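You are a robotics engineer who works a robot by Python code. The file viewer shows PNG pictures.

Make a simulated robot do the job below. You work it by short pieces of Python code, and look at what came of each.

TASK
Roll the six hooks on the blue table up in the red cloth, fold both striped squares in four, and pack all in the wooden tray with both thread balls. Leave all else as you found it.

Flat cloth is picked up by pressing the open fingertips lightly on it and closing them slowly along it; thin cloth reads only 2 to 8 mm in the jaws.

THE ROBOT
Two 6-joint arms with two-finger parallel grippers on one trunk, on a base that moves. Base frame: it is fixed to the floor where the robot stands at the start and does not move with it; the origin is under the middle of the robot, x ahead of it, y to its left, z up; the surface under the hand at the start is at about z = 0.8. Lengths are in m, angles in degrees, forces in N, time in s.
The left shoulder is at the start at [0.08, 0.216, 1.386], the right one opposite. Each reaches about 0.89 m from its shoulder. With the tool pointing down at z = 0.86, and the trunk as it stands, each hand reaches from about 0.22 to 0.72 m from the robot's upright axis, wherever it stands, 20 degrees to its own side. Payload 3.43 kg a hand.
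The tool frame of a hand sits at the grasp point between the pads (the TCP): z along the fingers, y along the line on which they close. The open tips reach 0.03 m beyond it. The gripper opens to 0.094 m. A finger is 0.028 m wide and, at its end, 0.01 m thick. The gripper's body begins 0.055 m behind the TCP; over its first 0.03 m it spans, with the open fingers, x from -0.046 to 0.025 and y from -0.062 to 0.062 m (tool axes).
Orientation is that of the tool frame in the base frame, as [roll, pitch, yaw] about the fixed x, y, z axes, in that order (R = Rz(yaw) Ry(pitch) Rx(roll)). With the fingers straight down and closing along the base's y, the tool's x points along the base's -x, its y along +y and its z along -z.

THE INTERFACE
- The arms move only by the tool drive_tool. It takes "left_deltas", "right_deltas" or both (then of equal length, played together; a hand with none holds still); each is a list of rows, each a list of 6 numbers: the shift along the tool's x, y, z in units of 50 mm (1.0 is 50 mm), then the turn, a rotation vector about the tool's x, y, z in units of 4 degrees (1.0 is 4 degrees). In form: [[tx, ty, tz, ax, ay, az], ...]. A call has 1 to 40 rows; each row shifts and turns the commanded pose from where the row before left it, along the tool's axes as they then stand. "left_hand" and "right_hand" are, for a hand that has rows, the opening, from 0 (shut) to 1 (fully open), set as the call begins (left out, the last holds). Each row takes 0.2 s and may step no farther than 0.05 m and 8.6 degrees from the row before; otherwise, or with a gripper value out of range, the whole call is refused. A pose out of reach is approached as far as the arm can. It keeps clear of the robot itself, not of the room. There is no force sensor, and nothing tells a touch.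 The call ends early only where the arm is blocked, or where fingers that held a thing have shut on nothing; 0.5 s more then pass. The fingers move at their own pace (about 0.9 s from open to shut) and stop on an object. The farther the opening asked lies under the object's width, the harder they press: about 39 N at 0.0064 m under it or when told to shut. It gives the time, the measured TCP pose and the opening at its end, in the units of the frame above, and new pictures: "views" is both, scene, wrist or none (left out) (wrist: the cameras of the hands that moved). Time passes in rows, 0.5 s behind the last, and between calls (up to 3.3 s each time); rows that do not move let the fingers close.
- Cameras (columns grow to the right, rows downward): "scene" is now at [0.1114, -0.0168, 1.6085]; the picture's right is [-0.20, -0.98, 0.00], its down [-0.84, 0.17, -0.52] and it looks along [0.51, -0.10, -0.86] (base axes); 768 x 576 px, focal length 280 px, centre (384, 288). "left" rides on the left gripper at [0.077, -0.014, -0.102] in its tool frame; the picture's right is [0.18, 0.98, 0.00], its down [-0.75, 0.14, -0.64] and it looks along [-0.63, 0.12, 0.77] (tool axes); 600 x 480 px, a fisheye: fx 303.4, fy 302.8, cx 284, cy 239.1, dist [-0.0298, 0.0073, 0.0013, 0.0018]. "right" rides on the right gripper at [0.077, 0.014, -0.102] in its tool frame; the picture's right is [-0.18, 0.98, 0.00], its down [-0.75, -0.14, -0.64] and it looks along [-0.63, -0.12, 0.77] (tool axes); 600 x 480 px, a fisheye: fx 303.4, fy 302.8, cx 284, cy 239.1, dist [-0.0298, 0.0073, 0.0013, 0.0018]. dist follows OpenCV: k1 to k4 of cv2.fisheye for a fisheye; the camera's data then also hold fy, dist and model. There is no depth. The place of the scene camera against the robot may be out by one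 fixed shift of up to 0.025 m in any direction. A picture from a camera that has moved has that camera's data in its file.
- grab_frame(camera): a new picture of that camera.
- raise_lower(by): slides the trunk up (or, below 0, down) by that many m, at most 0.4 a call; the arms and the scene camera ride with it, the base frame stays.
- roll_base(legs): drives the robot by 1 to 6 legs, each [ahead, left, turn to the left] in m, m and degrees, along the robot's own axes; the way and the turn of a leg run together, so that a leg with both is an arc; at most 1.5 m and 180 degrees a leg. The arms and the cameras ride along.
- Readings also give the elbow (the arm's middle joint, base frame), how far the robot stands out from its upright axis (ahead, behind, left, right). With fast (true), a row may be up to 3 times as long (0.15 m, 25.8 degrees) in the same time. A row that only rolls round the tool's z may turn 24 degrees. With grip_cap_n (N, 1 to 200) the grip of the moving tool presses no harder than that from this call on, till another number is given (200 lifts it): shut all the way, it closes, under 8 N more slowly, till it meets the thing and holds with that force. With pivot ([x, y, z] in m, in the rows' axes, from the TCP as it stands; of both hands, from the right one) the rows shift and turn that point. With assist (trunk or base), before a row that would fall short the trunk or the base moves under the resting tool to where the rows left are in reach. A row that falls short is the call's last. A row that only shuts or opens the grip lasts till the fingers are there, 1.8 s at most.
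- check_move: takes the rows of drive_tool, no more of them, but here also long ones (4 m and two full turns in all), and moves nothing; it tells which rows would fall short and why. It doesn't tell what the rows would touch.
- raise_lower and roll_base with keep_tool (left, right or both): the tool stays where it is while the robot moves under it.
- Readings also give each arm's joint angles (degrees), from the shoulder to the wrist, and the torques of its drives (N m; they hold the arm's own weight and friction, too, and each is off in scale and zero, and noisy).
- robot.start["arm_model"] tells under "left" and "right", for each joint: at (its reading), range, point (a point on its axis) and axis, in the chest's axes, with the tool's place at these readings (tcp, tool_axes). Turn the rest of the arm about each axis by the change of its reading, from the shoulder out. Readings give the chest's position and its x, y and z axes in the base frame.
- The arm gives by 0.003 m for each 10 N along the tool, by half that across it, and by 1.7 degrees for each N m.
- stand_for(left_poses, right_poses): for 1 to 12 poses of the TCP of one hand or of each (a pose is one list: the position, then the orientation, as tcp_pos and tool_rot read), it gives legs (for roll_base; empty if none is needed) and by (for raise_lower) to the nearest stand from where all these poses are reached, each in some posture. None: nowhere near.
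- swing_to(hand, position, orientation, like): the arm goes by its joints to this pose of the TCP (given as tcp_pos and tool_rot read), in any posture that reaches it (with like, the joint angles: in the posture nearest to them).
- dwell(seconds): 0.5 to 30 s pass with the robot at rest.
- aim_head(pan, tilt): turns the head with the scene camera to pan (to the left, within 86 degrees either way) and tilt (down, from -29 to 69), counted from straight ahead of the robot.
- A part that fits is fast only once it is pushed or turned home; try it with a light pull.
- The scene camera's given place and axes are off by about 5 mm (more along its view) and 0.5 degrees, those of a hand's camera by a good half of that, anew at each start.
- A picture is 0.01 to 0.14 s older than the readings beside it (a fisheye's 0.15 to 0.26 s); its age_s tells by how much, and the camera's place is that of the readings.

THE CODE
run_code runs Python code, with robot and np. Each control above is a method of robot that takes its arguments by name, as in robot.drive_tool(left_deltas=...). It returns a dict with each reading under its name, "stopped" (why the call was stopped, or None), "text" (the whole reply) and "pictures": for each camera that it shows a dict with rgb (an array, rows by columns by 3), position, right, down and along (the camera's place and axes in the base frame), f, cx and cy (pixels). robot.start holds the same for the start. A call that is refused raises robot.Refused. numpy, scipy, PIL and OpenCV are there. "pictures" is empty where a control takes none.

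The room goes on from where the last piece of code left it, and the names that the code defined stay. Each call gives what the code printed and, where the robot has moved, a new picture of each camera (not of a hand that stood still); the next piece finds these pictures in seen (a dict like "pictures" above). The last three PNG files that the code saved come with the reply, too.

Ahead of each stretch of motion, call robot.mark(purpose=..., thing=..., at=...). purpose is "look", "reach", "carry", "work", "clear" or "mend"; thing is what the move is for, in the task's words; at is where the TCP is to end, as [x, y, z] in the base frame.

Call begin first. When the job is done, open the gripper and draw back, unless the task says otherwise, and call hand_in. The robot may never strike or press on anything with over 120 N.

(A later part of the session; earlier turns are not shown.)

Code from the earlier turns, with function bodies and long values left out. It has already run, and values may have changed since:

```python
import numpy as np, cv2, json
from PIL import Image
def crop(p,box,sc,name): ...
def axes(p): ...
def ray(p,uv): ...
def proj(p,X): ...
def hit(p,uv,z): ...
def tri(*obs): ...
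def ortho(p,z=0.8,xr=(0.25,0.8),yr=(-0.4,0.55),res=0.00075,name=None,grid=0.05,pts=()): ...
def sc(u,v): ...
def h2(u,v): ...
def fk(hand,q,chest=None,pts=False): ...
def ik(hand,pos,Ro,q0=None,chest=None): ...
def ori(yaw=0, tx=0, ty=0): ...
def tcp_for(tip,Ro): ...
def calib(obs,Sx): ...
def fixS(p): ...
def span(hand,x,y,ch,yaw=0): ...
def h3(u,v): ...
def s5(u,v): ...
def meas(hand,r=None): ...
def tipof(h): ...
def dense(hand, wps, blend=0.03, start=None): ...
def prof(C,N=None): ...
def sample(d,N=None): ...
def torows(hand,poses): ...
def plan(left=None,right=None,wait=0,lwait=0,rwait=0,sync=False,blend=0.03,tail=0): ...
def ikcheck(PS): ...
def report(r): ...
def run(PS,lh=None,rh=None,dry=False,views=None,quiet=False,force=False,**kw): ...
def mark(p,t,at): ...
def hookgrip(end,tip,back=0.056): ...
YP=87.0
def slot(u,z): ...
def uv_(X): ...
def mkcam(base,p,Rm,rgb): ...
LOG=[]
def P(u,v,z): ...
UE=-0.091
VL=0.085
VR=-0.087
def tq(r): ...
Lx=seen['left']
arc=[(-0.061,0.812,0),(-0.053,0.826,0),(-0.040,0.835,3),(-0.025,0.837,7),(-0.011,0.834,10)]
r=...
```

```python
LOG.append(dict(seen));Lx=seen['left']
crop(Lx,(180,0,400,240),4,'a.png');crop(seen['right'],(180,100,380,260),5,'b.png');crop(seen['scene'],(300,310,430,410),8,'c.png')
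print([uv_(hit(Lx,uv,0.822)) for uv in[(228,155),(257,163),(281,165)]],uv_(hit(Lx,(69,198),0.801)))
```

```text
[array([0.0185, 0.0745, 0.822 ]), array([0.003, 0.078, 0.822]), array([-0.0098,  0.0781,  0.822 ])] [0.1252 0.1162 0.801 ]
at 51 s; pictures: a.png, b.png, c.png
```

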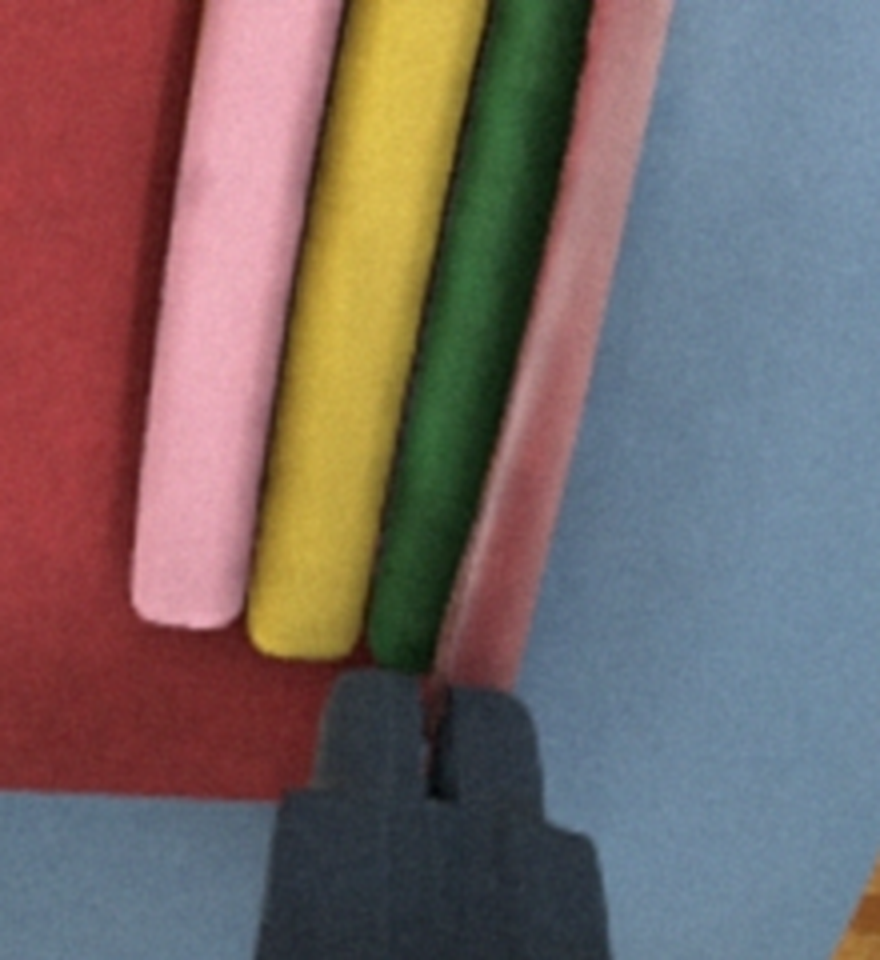

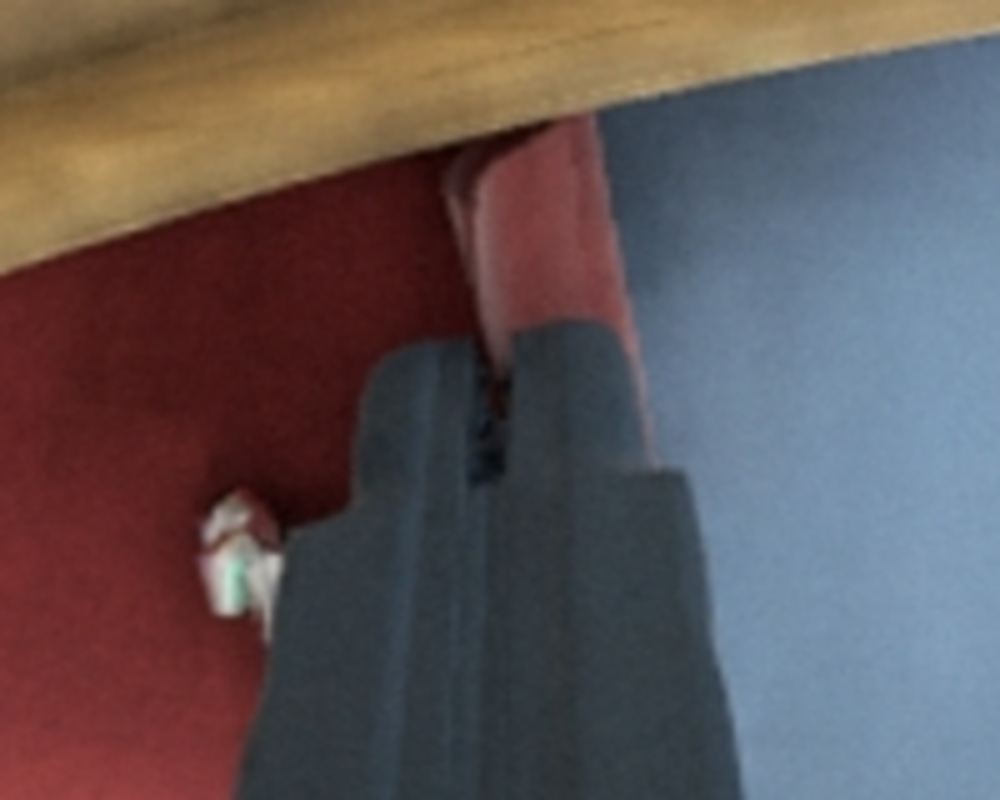

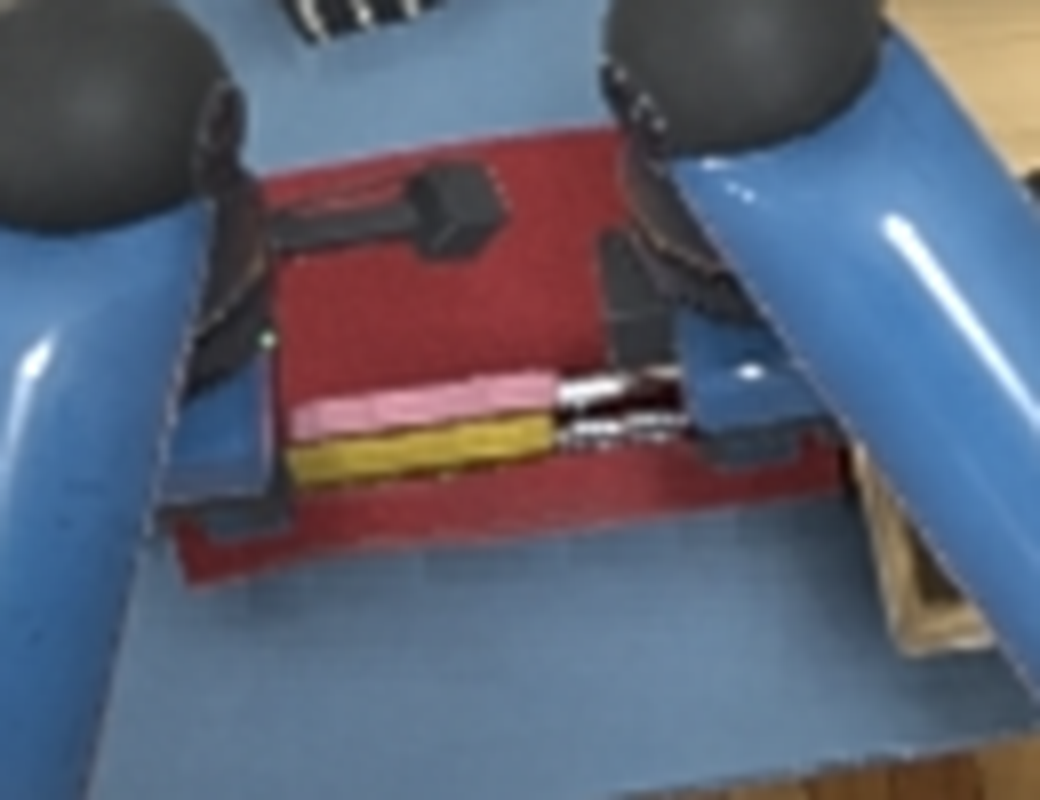

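```python
arc=[(0.0,0.8325,10),(0.02,0.8315,10)]
mark('work','red cloth: smooth the flap over the hooks',P(0.02,VL,0.832))
r=run(plan(left=[(P(u,VL,z),ori(YP,t),0.007) for u,z,t in arc],right=[(P(u,VR,z),ori(YP,t),0.007) for u,z,t in arc],sync=True,wait=3),lh=0.012,rh=0.012)
```

```text
9 rows
left tip [0.4372 0.2273 0.8318] err mm [0.7 1.1 0.3] deg 0.2 w 0.0118 q [-19.2, 0.6, 0.0, 103.1, 3.7, -113.0, 107.2]
right tip [0.428  0.0548 0.8307] err mm [ 0.6  0.3 -0.7] deg 0.3 w 0.0118 q [-23.3, 0.6, 0.0, 103.0, 3.9, -112.7, -62.4]
t 53.9 stopped None chest [0.0597, 0.1301, 1.386]
at 54 s; pictures: scene, right, left
```

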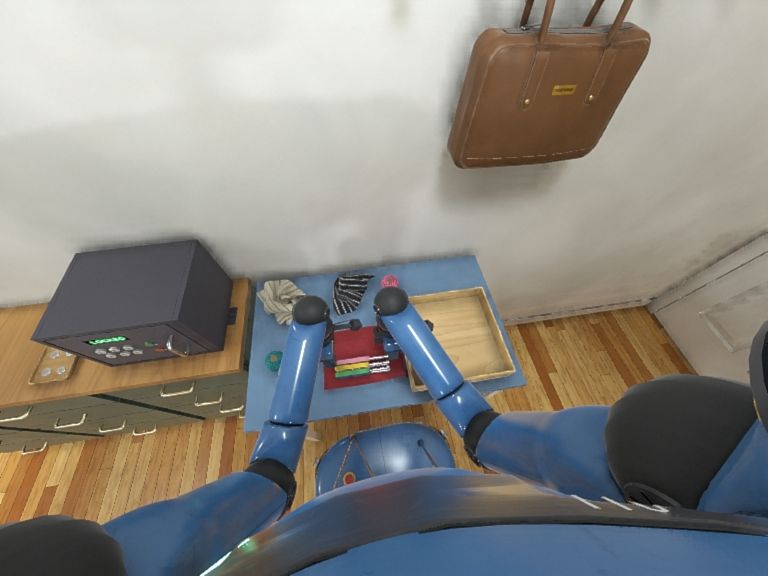

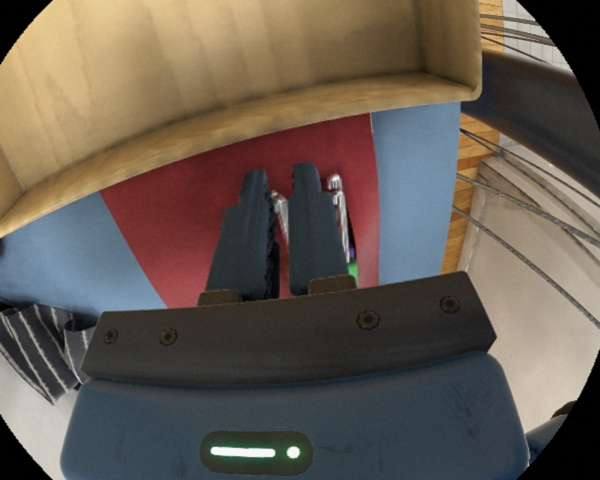

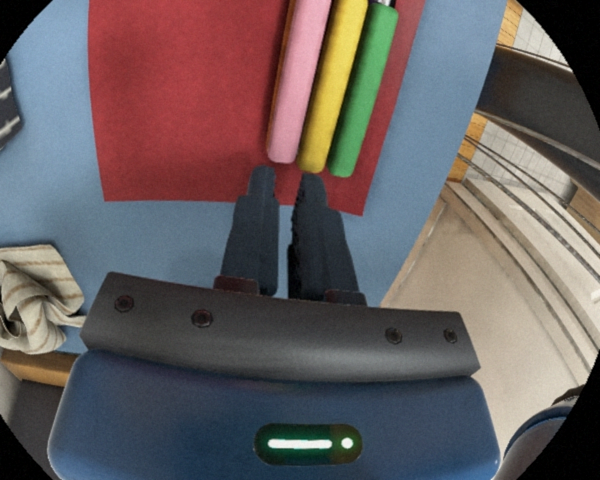

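```python
LOG.append(dict(seen));Lx=seen['left'];Rx=seen['right']
crop(Lx,(260,0,460,240),4.5,'a.png');crop(Rx,(280,90,430,300),5,'b.png');crop(seen['scene'],(300,310,430,410),8,'c.png')
for z in(0.802,0.81,0.82):
    print(z,[uv_(hit(Lx,uv,z)) for uv in[(362,214),(424,0)]],[uv_(hit(Rx,uv,z)) for uv in[(370,114),(380,200),(379,283)]])
```

```text
0.802 [array([-0.0477,  0.1179,  0.802 ]), array([-0.0425, -0.0334,  0.802 ])] [array([-0.0413, -0.1086,  0.802 ]), array([-0.0456, -0.0459,  0.802 ]), array([-0.0465,  0.0406,  0.802 ])]
0.81 [array([-0.0424,  0.1125,  0.81  ]), array([-0.0374, -0.0312,  0.81  ])] [array([-0.0379, -0.1112,  0.81  ]), array([-0.042 , -0.0516,  0.81  ]), array([-0.0428,  0.0307,  0.81  ])]
0.82 [array([-0.0357,  0.1057,  0.82  ]), array([-0.0311, -0.0284,  0.82  ])] [array([-0.0336, -0.1145,  0.82  ]), array([-0.0374, -0.0588,  0.82  ]), array([-0.0382,  0.0182,  0.82  ])]
at 54 s; pictures: a.png, b.png, c.png
```

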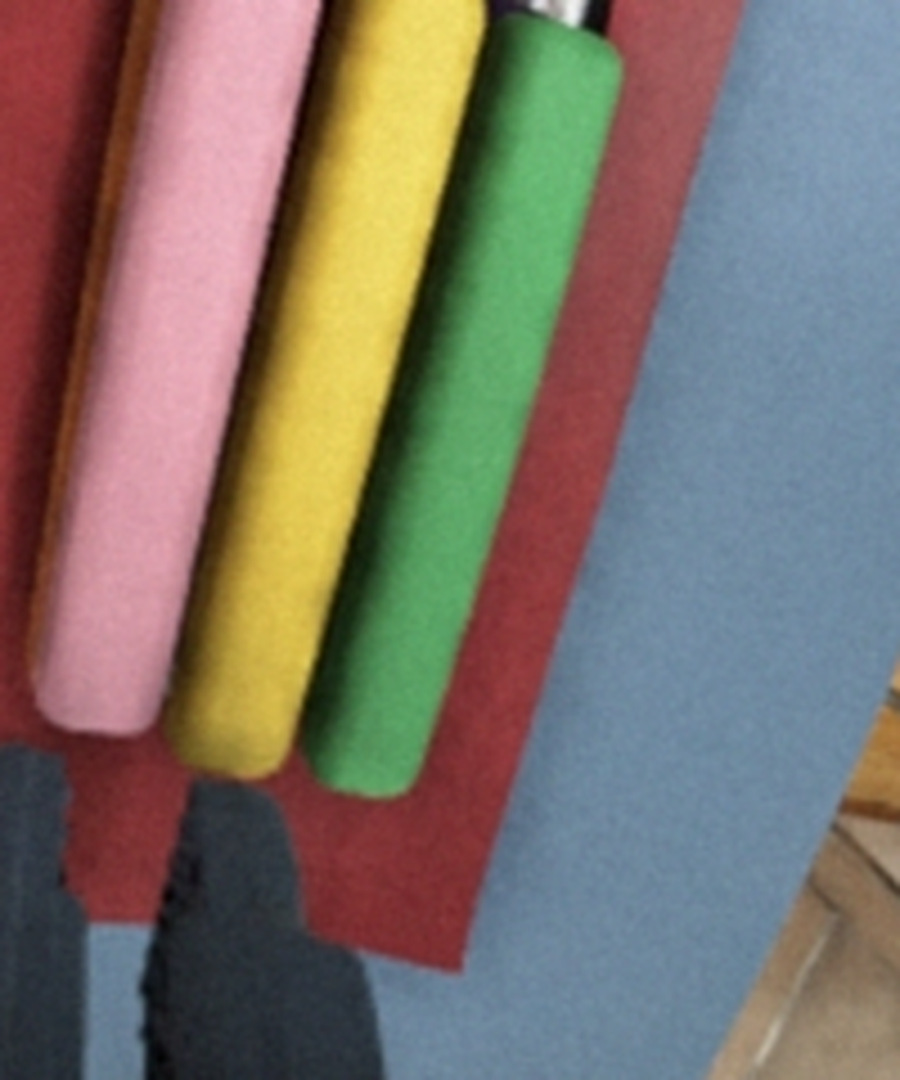

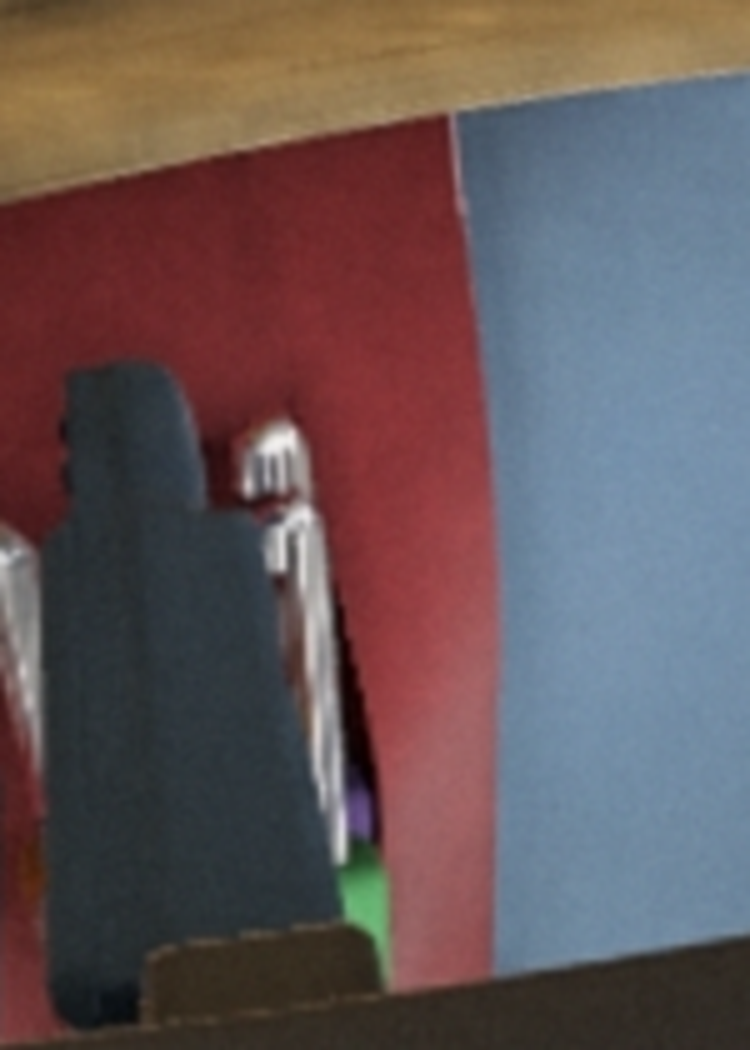

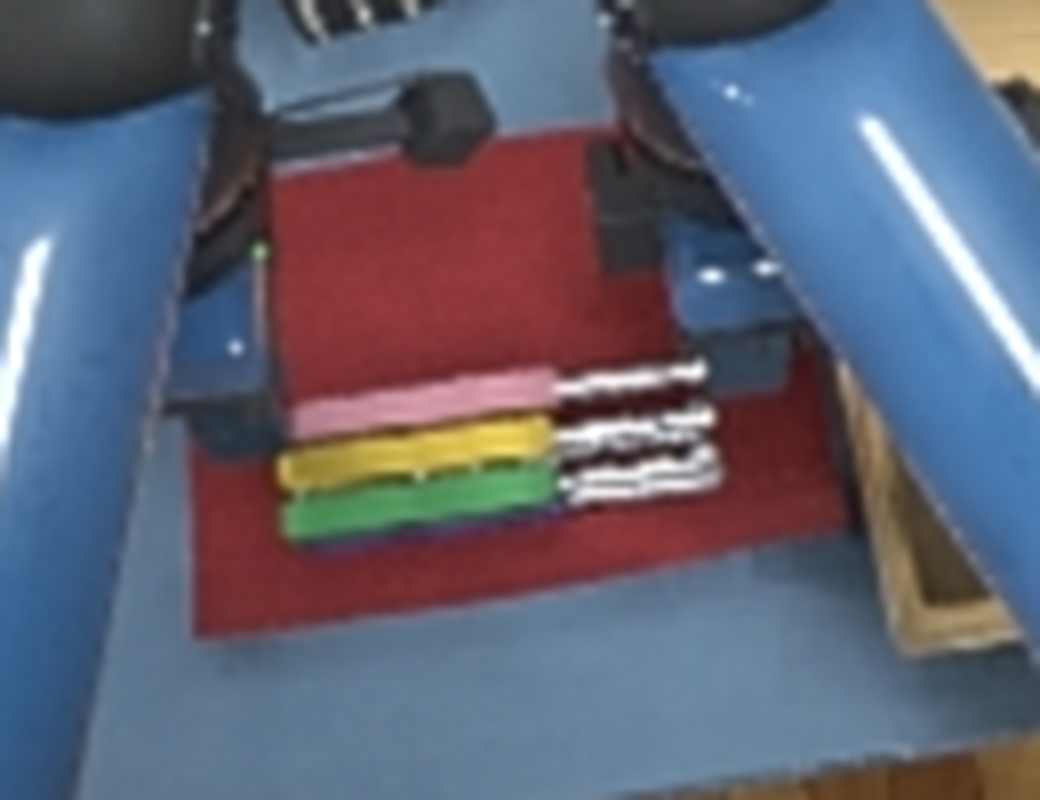

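```python
Sx=fixS(seen['scene'])
def s8(u,v): return (300+u/8-.44,310+v/8-.44)
X,e=tri((Lx,(362.3,215.5)),(Sx,s8(197,638)));print(uv_(X),e)
for z in(0.802,0.81,0.82): print(z,[uv_(hit(Sx,s8(*uv),z)) for uv in[(197,638),(520,597),(843,522)]])
print('check green',uv_(hit(Sx,s8(283,520),0.824)),uv_(hit(Lx,(341,176),0.822)))
def enh(p,box,sc,name,ch=0):
    a=p['rgb'][box[1]:box[3],box[0]:box[2]].astype(float)
    a=cv2.GaussianBlur(a,(0,0),1.0); lo,hi=np.percentile(a,2),np.percentile(a,90)
    a=np.clip((a-lo)/(hi-lo),0,1)**0.8*255
    Image.fromarray(a.astype(np.uint8)).resize((int(a.shape[1]*sc),int(a.shape[0]*sc)),Image.BICUBIC).save(name)
enh(Rx,(290,100,400,290),5,'a.png');enh(Lx,(280,130,400,230),8,'b.png')
```

```text
[-0.0458  0.1146  0.8066] [0.0014778261143228763, 0.001477826114322824]
0.802 [array([-0.0455,  0.114 ,  0.802 ]), array([-0.0487,  0.0019,  0.802 ]), array([-0.0403, -0.1145,  0.802 ])]
0.81 [array([-0.0473,  0.1127,  0.81  ]), array([-0.0505,  0.0017,  0.81  ]), array([-0.0422, -0.1136,  0.81  ])]
0.82 [array([-0.0496,  0.1109,  0.82  ]), array([-0.0527,  0.0013,  0.82  ]), array([-0.0445, -0.1125,  0.82  ])]
check green [-0.0156  0.0792  0.824 ] [-0.0122  0.0798  0.822 ]
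at 54 s; pictures: a.png, b.png
```

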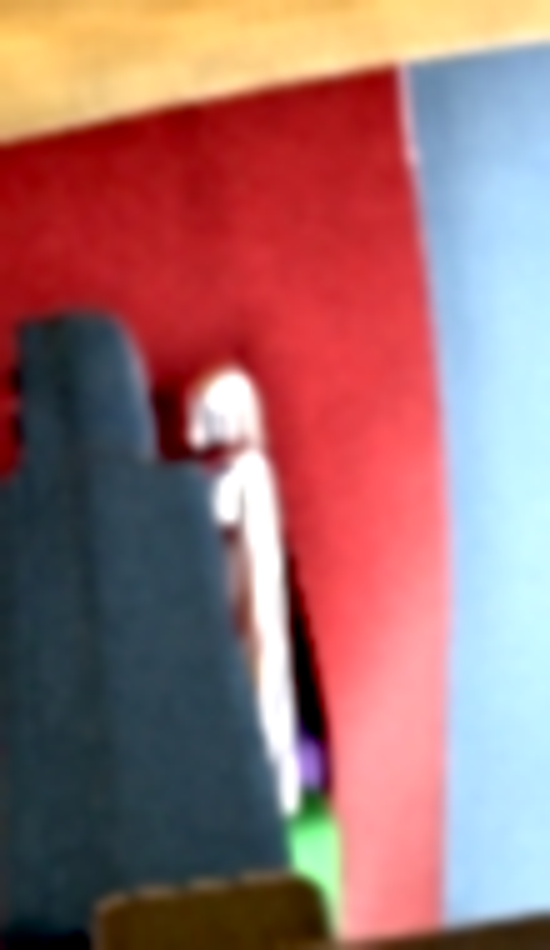

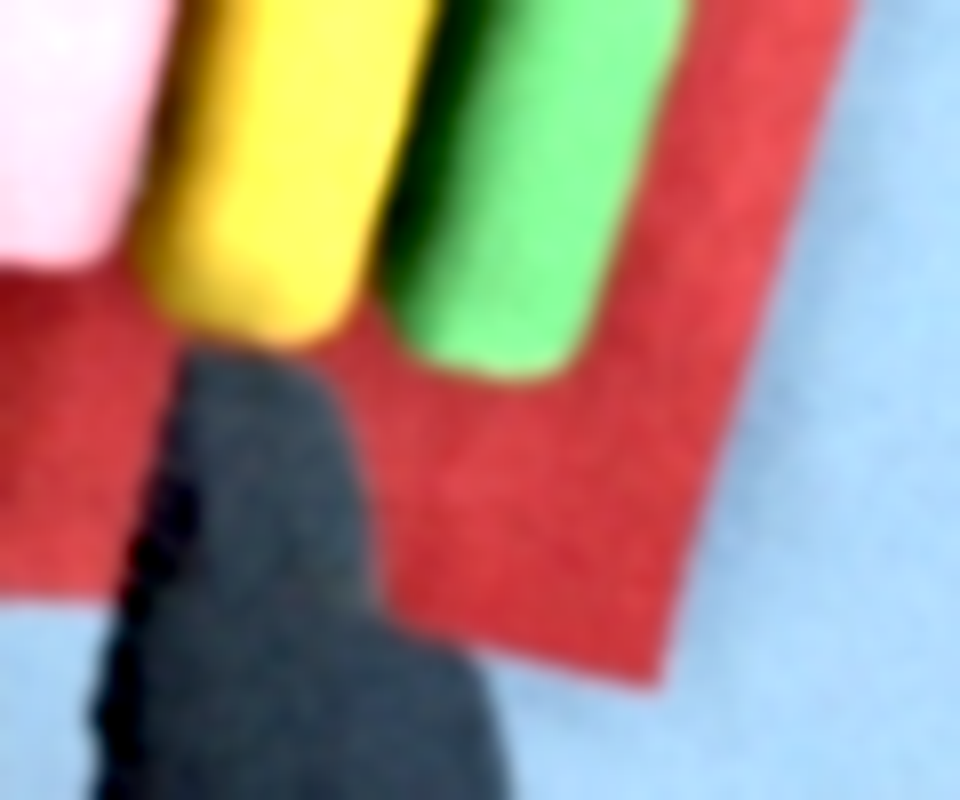

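```python
Y0=-3.0
mark('mend','red cloth: draw the pleated flap flat',P(-0.049,0.075,0.815))
r=run(plan(left=[(P(0.01,VL,0.85),ori(70,5)),(P(-0.04,0.082,0.85),ori(10)),(P(-0.049,0.075,0.835),ori(Y0)),(P(-0.049,0.075,0.817),None,0.015)],
          right=[(P(0.01,VR,0.85),ori(70,5)),(P(-0.04,-0.08,0.85),ori(10)),(P(-0.047,-0.073,0.835),ori(Y0)),(P(-0.047,-0.073,0.818),None,0.015)],sync=True,blend=0.015),lh=0.018,rh=0.018)
```

```text
14 rows
left tip [0.3668 0.2205 0.8177] err mm [-0.2  0.4  0.7] deg 0.1 w 0.0179 q [-28.9, -15.1, 0.0, 116.5, -0.1, -101.4, 26.0]
right tip [0.3614 0.0728 0.8176] err mm [ 0.3  0.7 -0.4] deg 0.2 w 0.0179 q [-35.5, -12.9, 0.0, 114.6, 0.0, -101.9, 38.7]
t 57.2 stopped None chest [0.0594, 0.1301, 1.386]
at 57 s; pictures: scene, right, left
```

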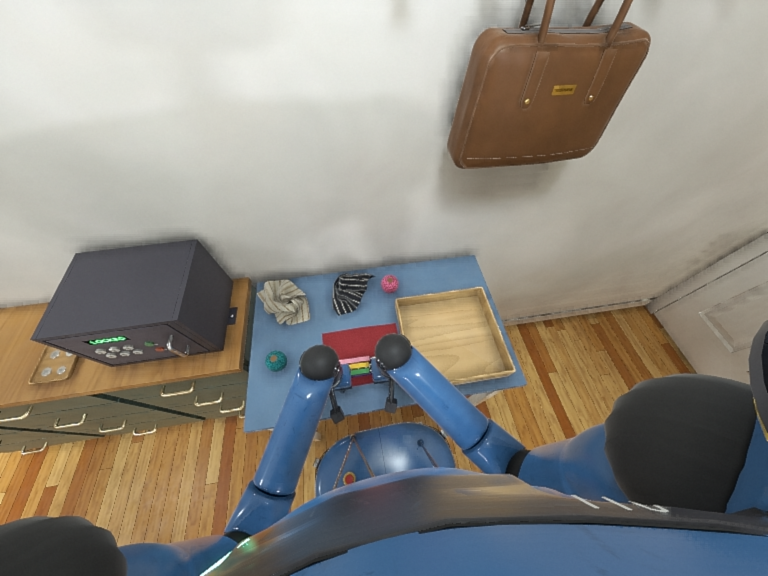

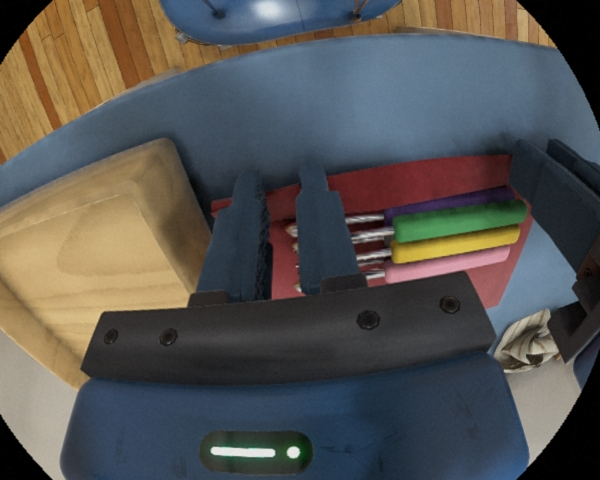

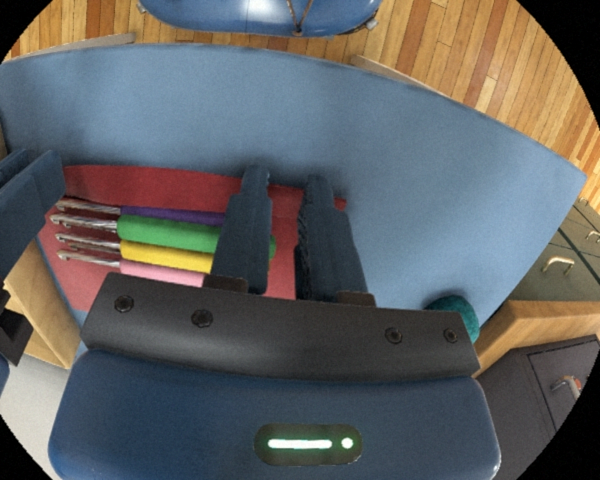

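```python
LOG.append(dict(seen));Lx=seen['left'];Rx=seen['right']
crop(Lx,(150,140,370,280),6,'a.png');crop(Rx,(190,140,410,280),6,'b.png')
```

```text
at 57 s; pictures: a.png, b.png
```

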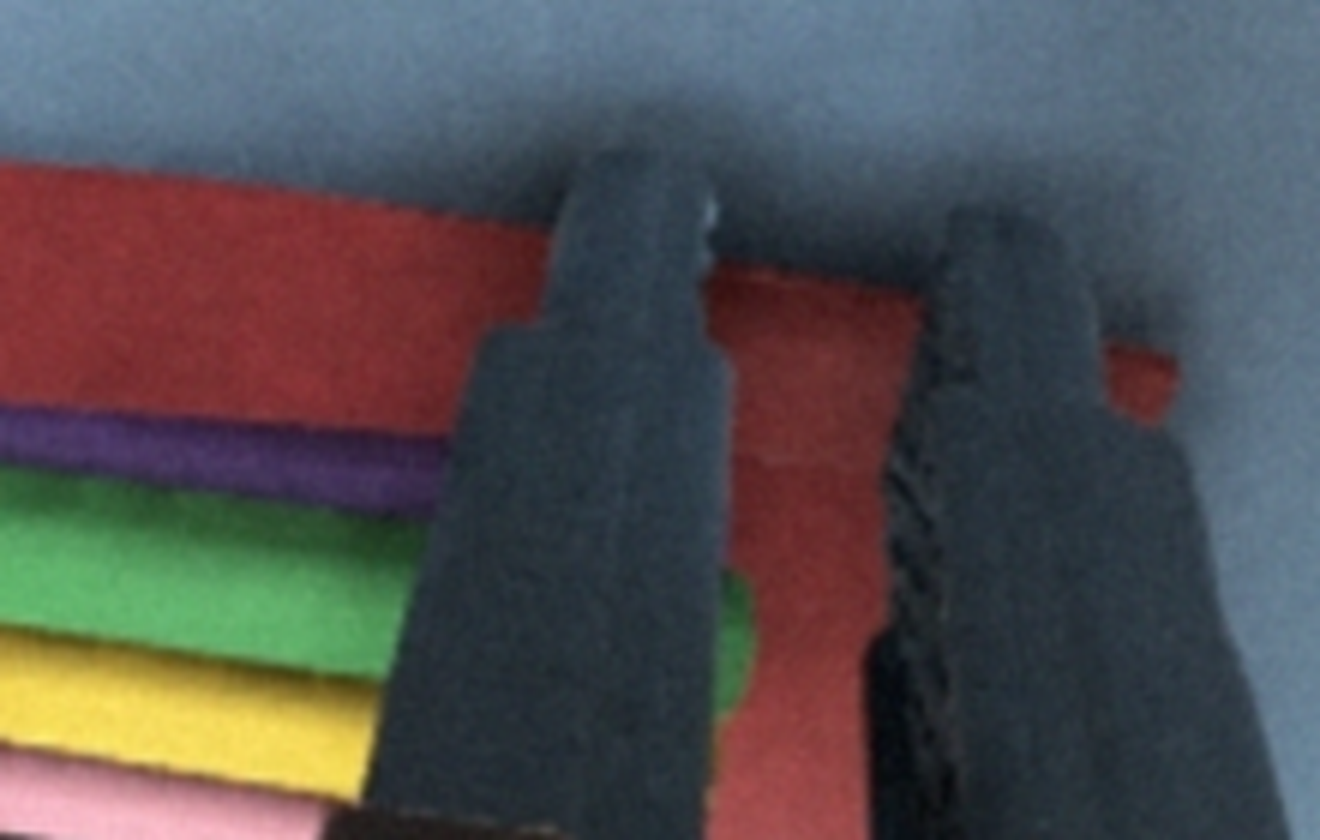

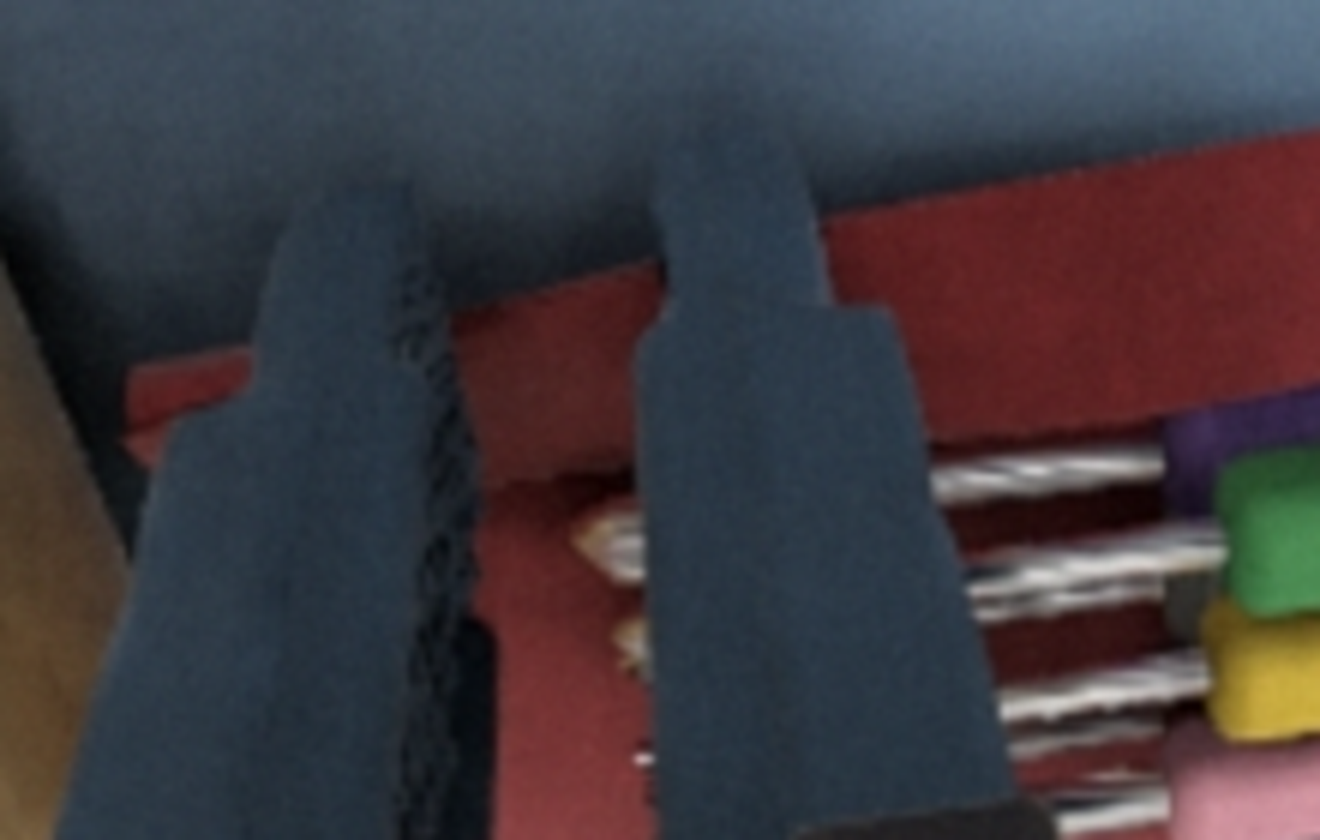

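```python
mark('mend','red cloth: draw the pleated flap flat',P(-0.064,0.075,0.804))
r=run(plan(left=[(P(-0.046,0.075,0.8035),None,0.008),(P(-0.064,0.075,0.803),None,0.005)],
          right=[(P(-0.045,-0.064,0.8045),None,0.008),(P(-0.063,-0.064,0.804),None,0.005)],sync=True,blend=0.002));tq(r)
Lx=r
```

```text
7 rows
left tip [0.3522 0.2211 0.8034] err mm [0.  0.3 0.4] deg 0.2 w 0.0179 q [-30.5, -17.4, 0.0, 115.7, -0.1, -98.3, 27.6]
right tip [0.3457 0.0818 0.803 ] err mm [ 0.1 -0.1 -1. ] deg 0.2 w 0.0179 q [-39.0, -14.2, 0.0, 113.1, 0.0, -99.0, 42.2]
t 58.9 stopped None chest [0.0592, 0.1301, 1.386]
torques [-0.18, 3.77, 0.38, 10.88, -0.01, 0.02, 0.02] [-0.93, 1.0, 0.74, 5.36, 0.2, 0.11, 0.01]
at 59 s; pictures: scene, right, left
```

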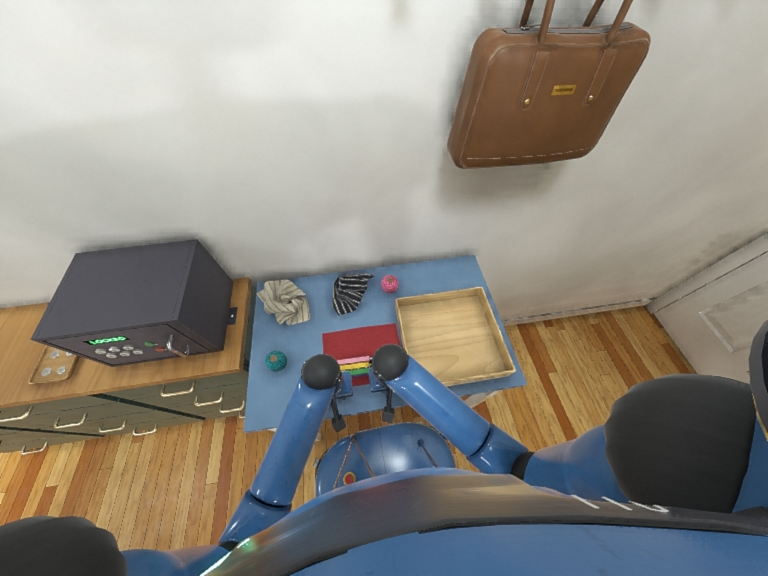

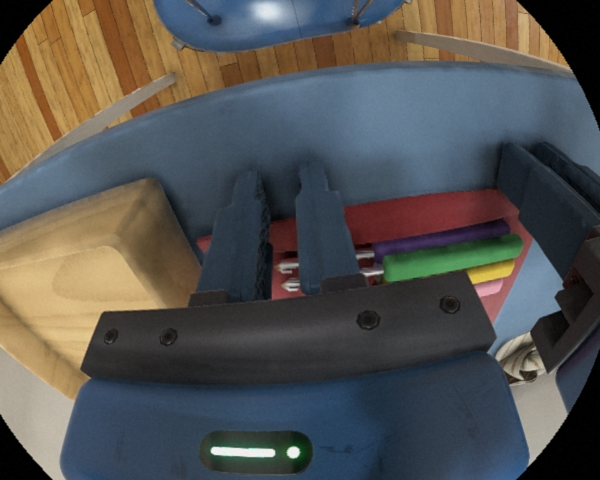

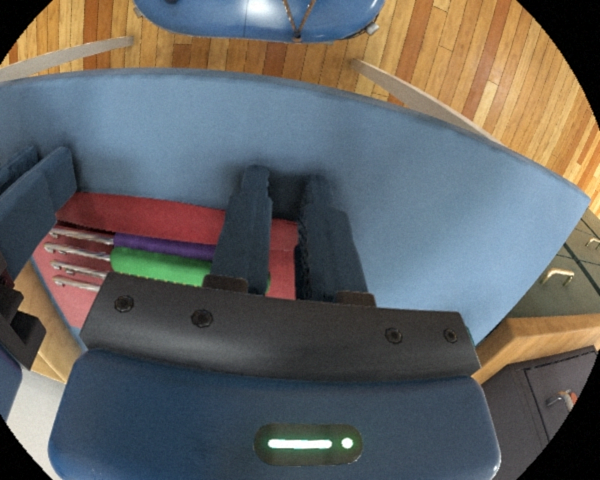

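```python
LOG.append(dict(seen));Lx=seen['left'];Rx=seen['right']
crop(Lx,(30,140,330,290),4.5,'a.png');crop(Rx,(190,130,560,290),3.8,'b.png')
for z in(0.802,0.806):
  print(z,[uv_(hit(Lx,uv,z)) for uv in[(285,221),(222,210),(150,199),(80,192)]],[uv_(hit(Rx,uv,z)) for uv in[(283,220),(348,207),(420,195),(495,189)]])
```

```text
0.802 [array([-0.0441,  0.08  ,  0.802 ]), array([-0.0453,  0.0452,  0.802 ]), array([-0.0461,  0.0034,  0.802 ]), array([-0.0449, -0.0457,  0.802 ])] [array([-0.044 , -0.0685,  0.802 ]), array([-0.0463, -0.0324,  0.802 ]), array([-0.0478,  0.0093,  0.802 ]), array([-0.0457,  0.0627,  0.802 ])]
0.806 [array([-0.0471,  0.0795,  0.806 ]), array([-0.0482,  0.0456,  0.806 ]), array([-0.049 ,  0.0051,  0.806 ]), array([-0.0478, -0.0425,  0.806 ])] [array([-0.0469, -0.0679,  0.806 ]), array([-0.0491, -0.033 ,  0.806 ]), array([-0.0506,  0.0075,  0.806 ]), array([-0.0485,  0.0594,  0.806 ])]
at 59 s; pictures: a.png, b.png
```

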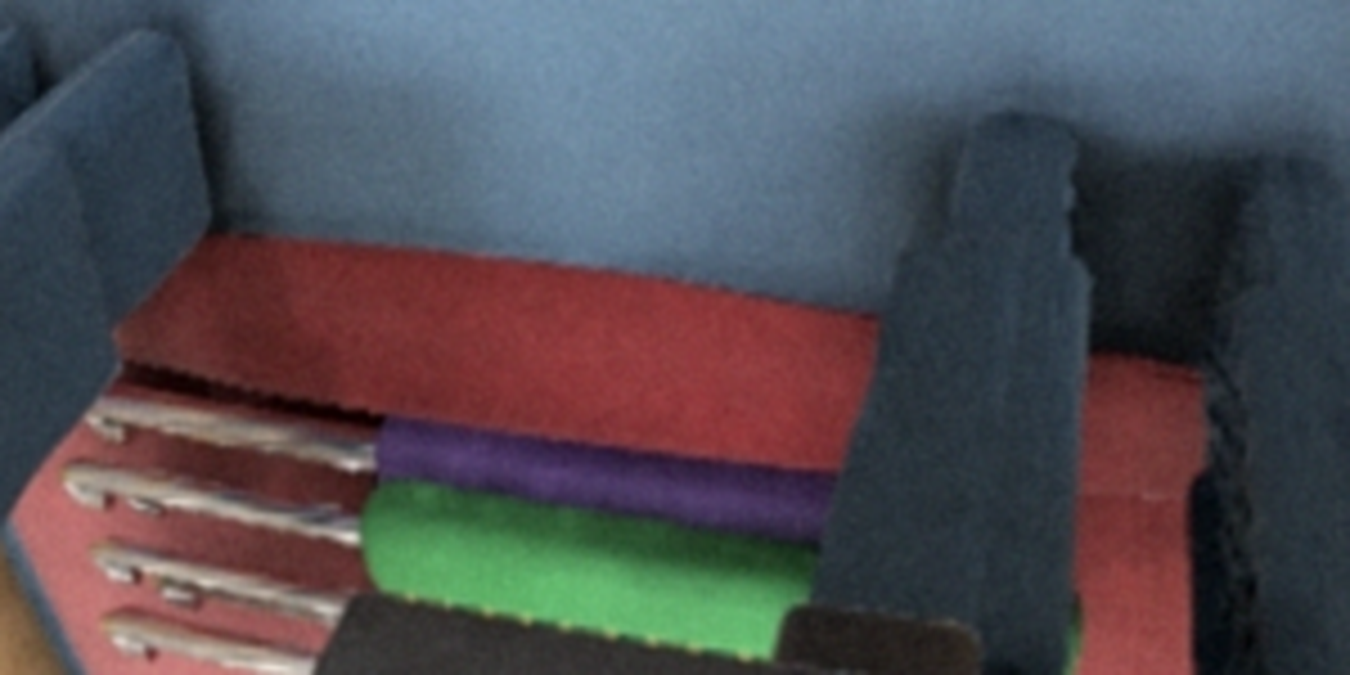

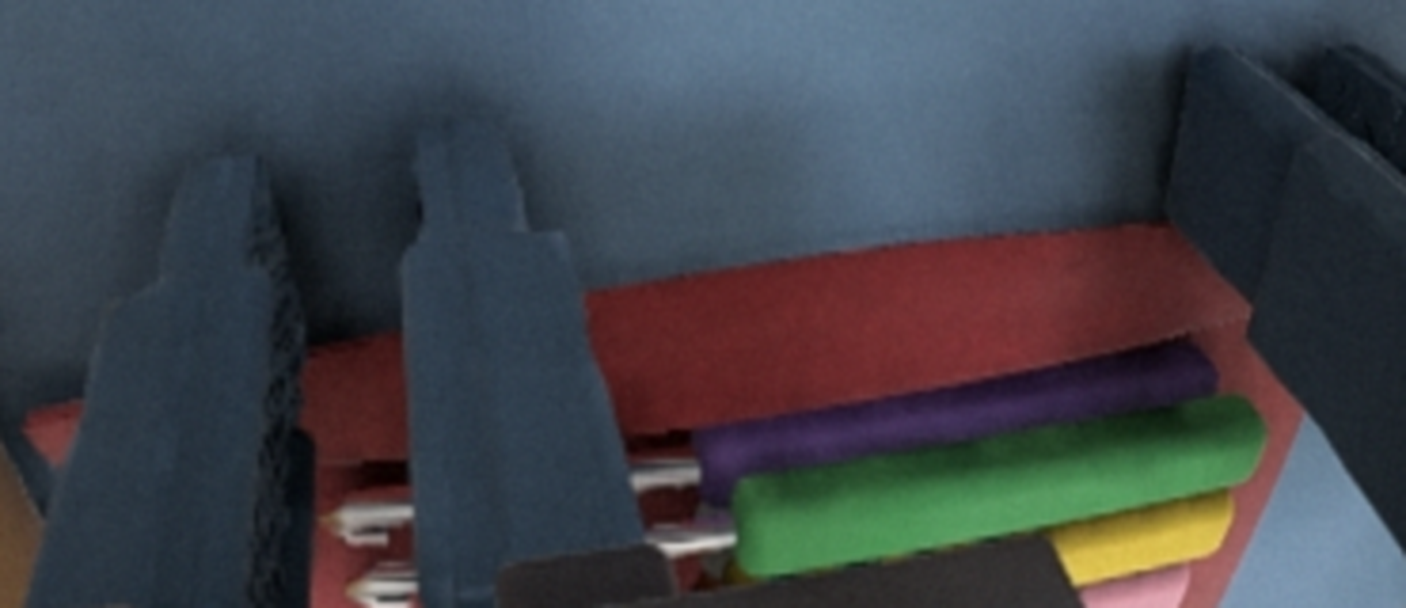

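```python
mark('mend','red cloth: draw the pleated flap flat',P(-0.068,0.075,0.80))
r=run(plan(left=[(P(-0.063,0.075,0.814),None,0.012),(P(-0.05,0.075,0.814),None,0.012),(P(-0.05,0.075,0.8008),None,0.008),(P(-0.07,0.075,0.7998),None,0.005)],
          right=[(P(-0.062,-0.064,0.815),None,0.012),(P(-0.05,-0.064,0.815),None,0.012),(P(-0.05,-0.064,0.8022),None,0.008),(P(-0.07,-0.064,0.8012),None,0.005)],sync=True,blend=0.002));tq(r)
```

```text
9 rows
left tip [0.3468 0.2213 0.8017] err mm [0.5 0.2 1.9] deg 0.3 w 0.0179 q [-31.1, -18.3, 0.0, 116.1, -0.2, -97.6, 28.2]
right tip [0.3393 0.0825 0.802 ] err mm [0.6 0.3 0.8] deg 0.2 w 0.0179 q [-40.1, -15.0, 0.0, 113.6, -0.1, -98.5, 43.3]
t 61.1 stopped None chest [0.0592, 0.1301, 1.386]
torques [-0.13, 1.58, 0.35, 8.78, 0.09, -0.23, -0.01] [-1.96, -0.74, 0.9, 3.48, 0.3, -0.09, 0.04]
at 61 s; pictures: scene, right, left
```

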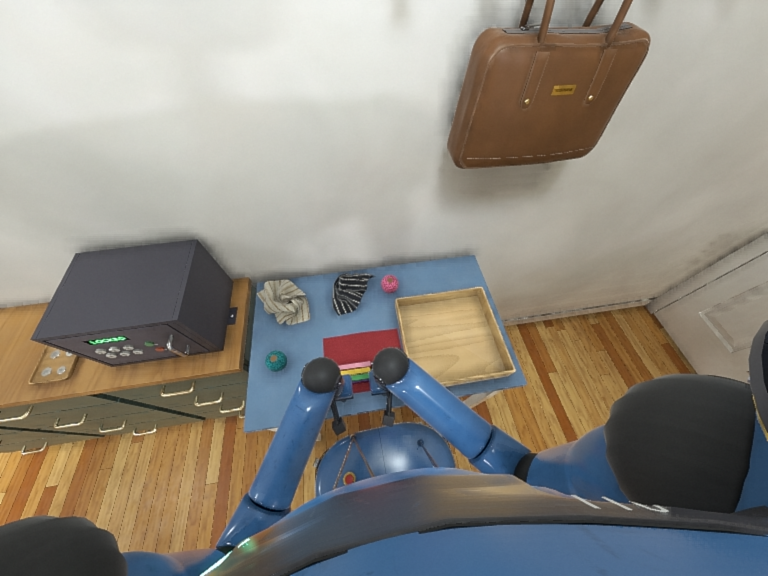

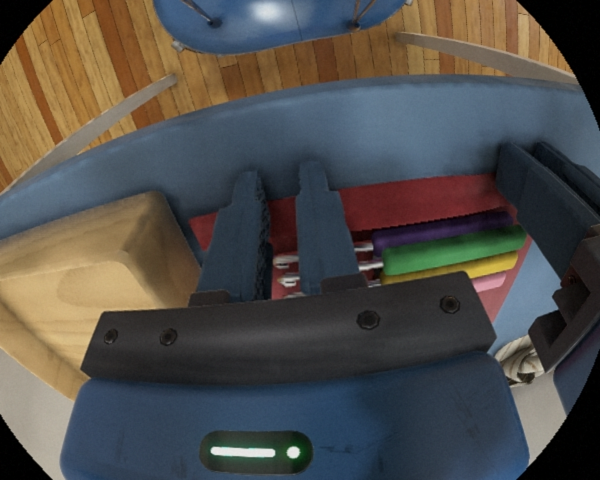

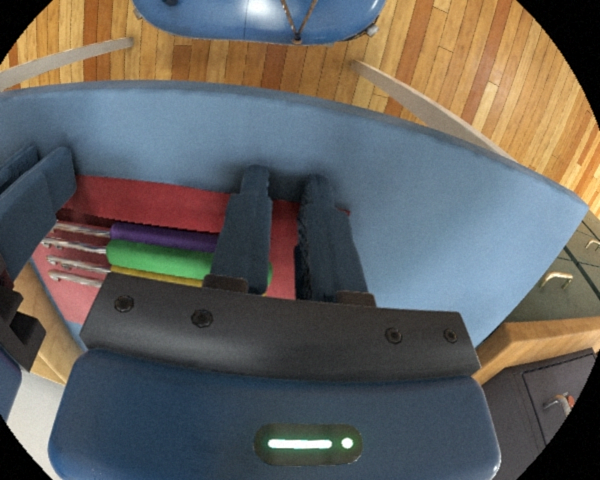

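```python
LOG.append(dict(seen));Lx=seen['left'];Rx=seen['right']
crop(Lx,(30,140,370,300),4,'a.png');crop(Rx,(170,130,560,310),3.6,'b.png')
for z in(0.802,0.806):
  print(z,'edge',[uv_(hit(Lx,uv,z)) for uv in[(285,200),(222,192),(150,181),(80,175),(349,209)]],[uv_(hit(Rx,uv,z)) for uv in[(190,219),(283,199),(348,188),(420,179),(495,173)]])
print('upper fold',[uv_(hit(Lx,uv,0.807)) for uv in[(200,230),(150,224),(100,216)]],[uv_(hit(Rx,uv,0.807)) for uv in[(360,230),(420,220),(490,210)]])
print('purple',[uv_(hit(Lx,uv,0.807)) for uv in[(112,231)]],[uv_(hit(Rx,uv,0.807)) for uv in[(373,245)]],'green',uv_(hit(Lx,(108,250),0.819)),uv_(hit(Rx,(383,264),0.819)))
Sx=fixS(seen['scene']);print('far',[uv_(hit(Sx,uv,0.801)) for uv in[(323,338),(397,329)]])
```

```text
0.802 edge [array([-0.064 ,  0.0772,  0.802 ]), array([-0.0632,  0.0445,  0.802 ]), array([-0.0643,  0.0049,  0.802 ]), array([-0.0635, -0.0417,  0.802 ]), array([-0.0651,  0.1117,  0.802 ])] [array([-0.062 , -0.1187,  0.802 ]), array([-0.0644, -0.0652,  0.802 ]), array([-0.0652, -0.0312,  0.802 ]), array([-0.0651,  0.0088,  0.802 ]), array([-0.0641,  0.0599,  0.802 ])]
0.806 edge [array([-0.0665,  0.0767,  0.806 ]), array([-0.0657,  0.045 ,  0.806 ]), array([-0.0668,  0.0066,  0.806 ]), array([-0.0661, -0.0386,  0.806 ]), array([-0.0676,  0.1101,  0.806 ])] [array([-0.0646, -0.1166,  0.806 ]), array([-0.0669, -0.0647,  0.806 ]), array([-0.0677, -0.0317,  0.806 ]), array([-0.0676,  0.007 ,  0.806 ]), array([-0.0666,  0.0566,  0.806 ])]
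upper fold [array([-0.04  ,  0.0345,  0.807 ]), array([-0.0391,  0.0047,  0.807 ]), array([-0.0396, -0.0289,  0.807 ])] [array([-0.0404, -0.0268,  0.807 ]), array([-0.0413,  0.0087,  0.807 ]), array([-0.0411,  0.0583,  0.807 ])]
purple [array([-0.0292, -0.0223,  0.807 ])] [array([-0.0278, -0.0194,  0.807 ])] green [-0.0248 -0.0205  0.819 ] [-0.0234 -0.0161  0.819 ]
far [array([0.1059, 0.1116, 0.801 ]), array([ 0.1009, -0.1167,  0.801 ])]
at 61 s; pictures: a.png, b.png
```

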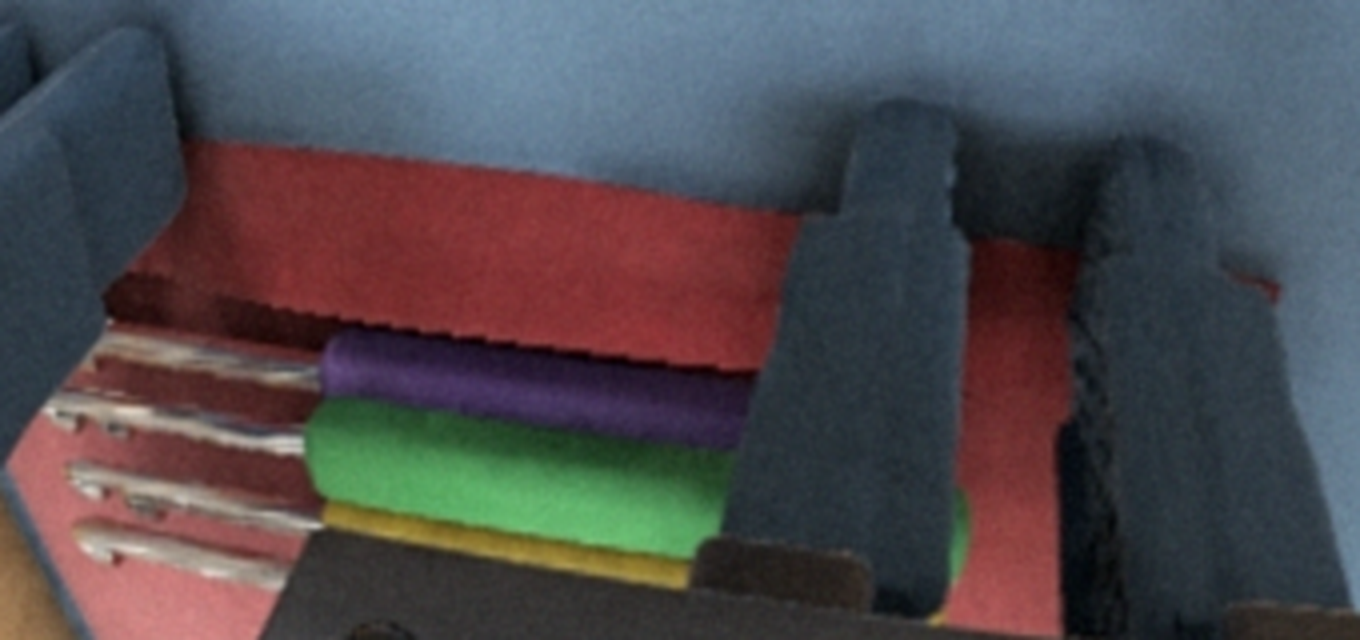

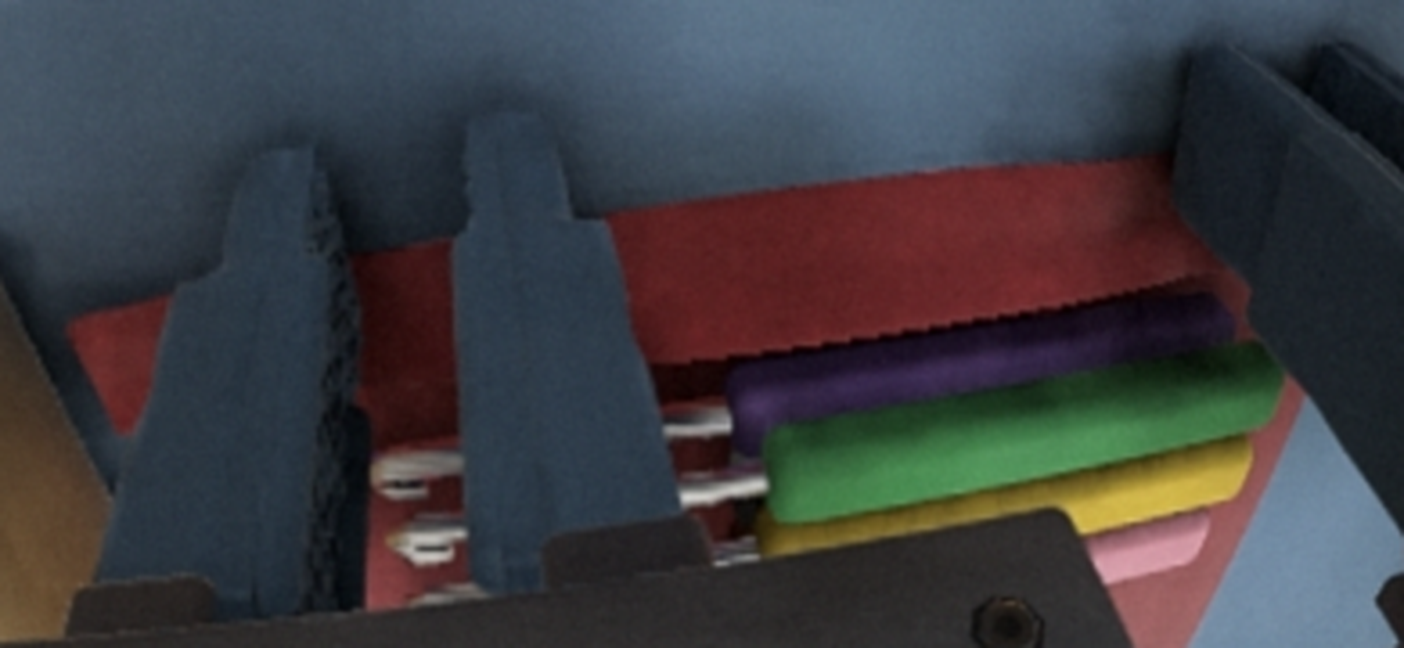

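```python
print('table edge',[uv_(hit(Lx,uv,0.80)) for uv in[(285,92),(100,84)]])
mark('mend','red cloth: push the pleat open',P(-0.075,0.097,0.802))
def path(v0,v,z): return [(P(-0.07,v0,0.815),None,0.015),(P(-0.052,v,0.82),None,0.02),(P(-0.018,v,0.818),None,0.02),(P(-0.018,v,z),None,0.008),(P(-0.055,v,z),None,0.007)]
r=run(plan(left=[(P(-0.07,0.075,0.815),None,0.012)],right=[(P(-0.07,-0.064,0.815),None,0.012)]),quiet=True)
r=run(plan(left=path(0.075,0.097,0.8016)[1:],right=path(-0.064,-0.095,0.8029)[1:],sync=True,blend=0.004),lh=0,rh=0);tq(r)
```

```text
table edge [array([-0.1188,  0.0667,  0.8   ]), array([-0.1161, -0.0234,  0.8   ])]
12 rows
left tip [0.363  0.2431 0.8023] err mm [1.  0.8 0.7] deg 0.4 w 0.0 q [-24.6, -17.3, 0.0, 115.4, 0.1, -98.4, 21.8]
right tip [0.3518 0.0505 0.803 ] err mm [-0.2  0.1  0.1] deg 0.2 w 0.0 q [-32.7, -16.5, 0.0, 114.9, -0.1, -98.5, 35.9]
t 64.8 stopped None chest [0.0593, 0.1301, 1.386]
torques [0.04, 4.46, 0.38, 10.43, 0.0, -0.08, -0.03] [-1.1, 0.23, 1.06, 4.6, 0.18, -0.07, -0.03]
at 65 s; pictures: scene, right, left
```

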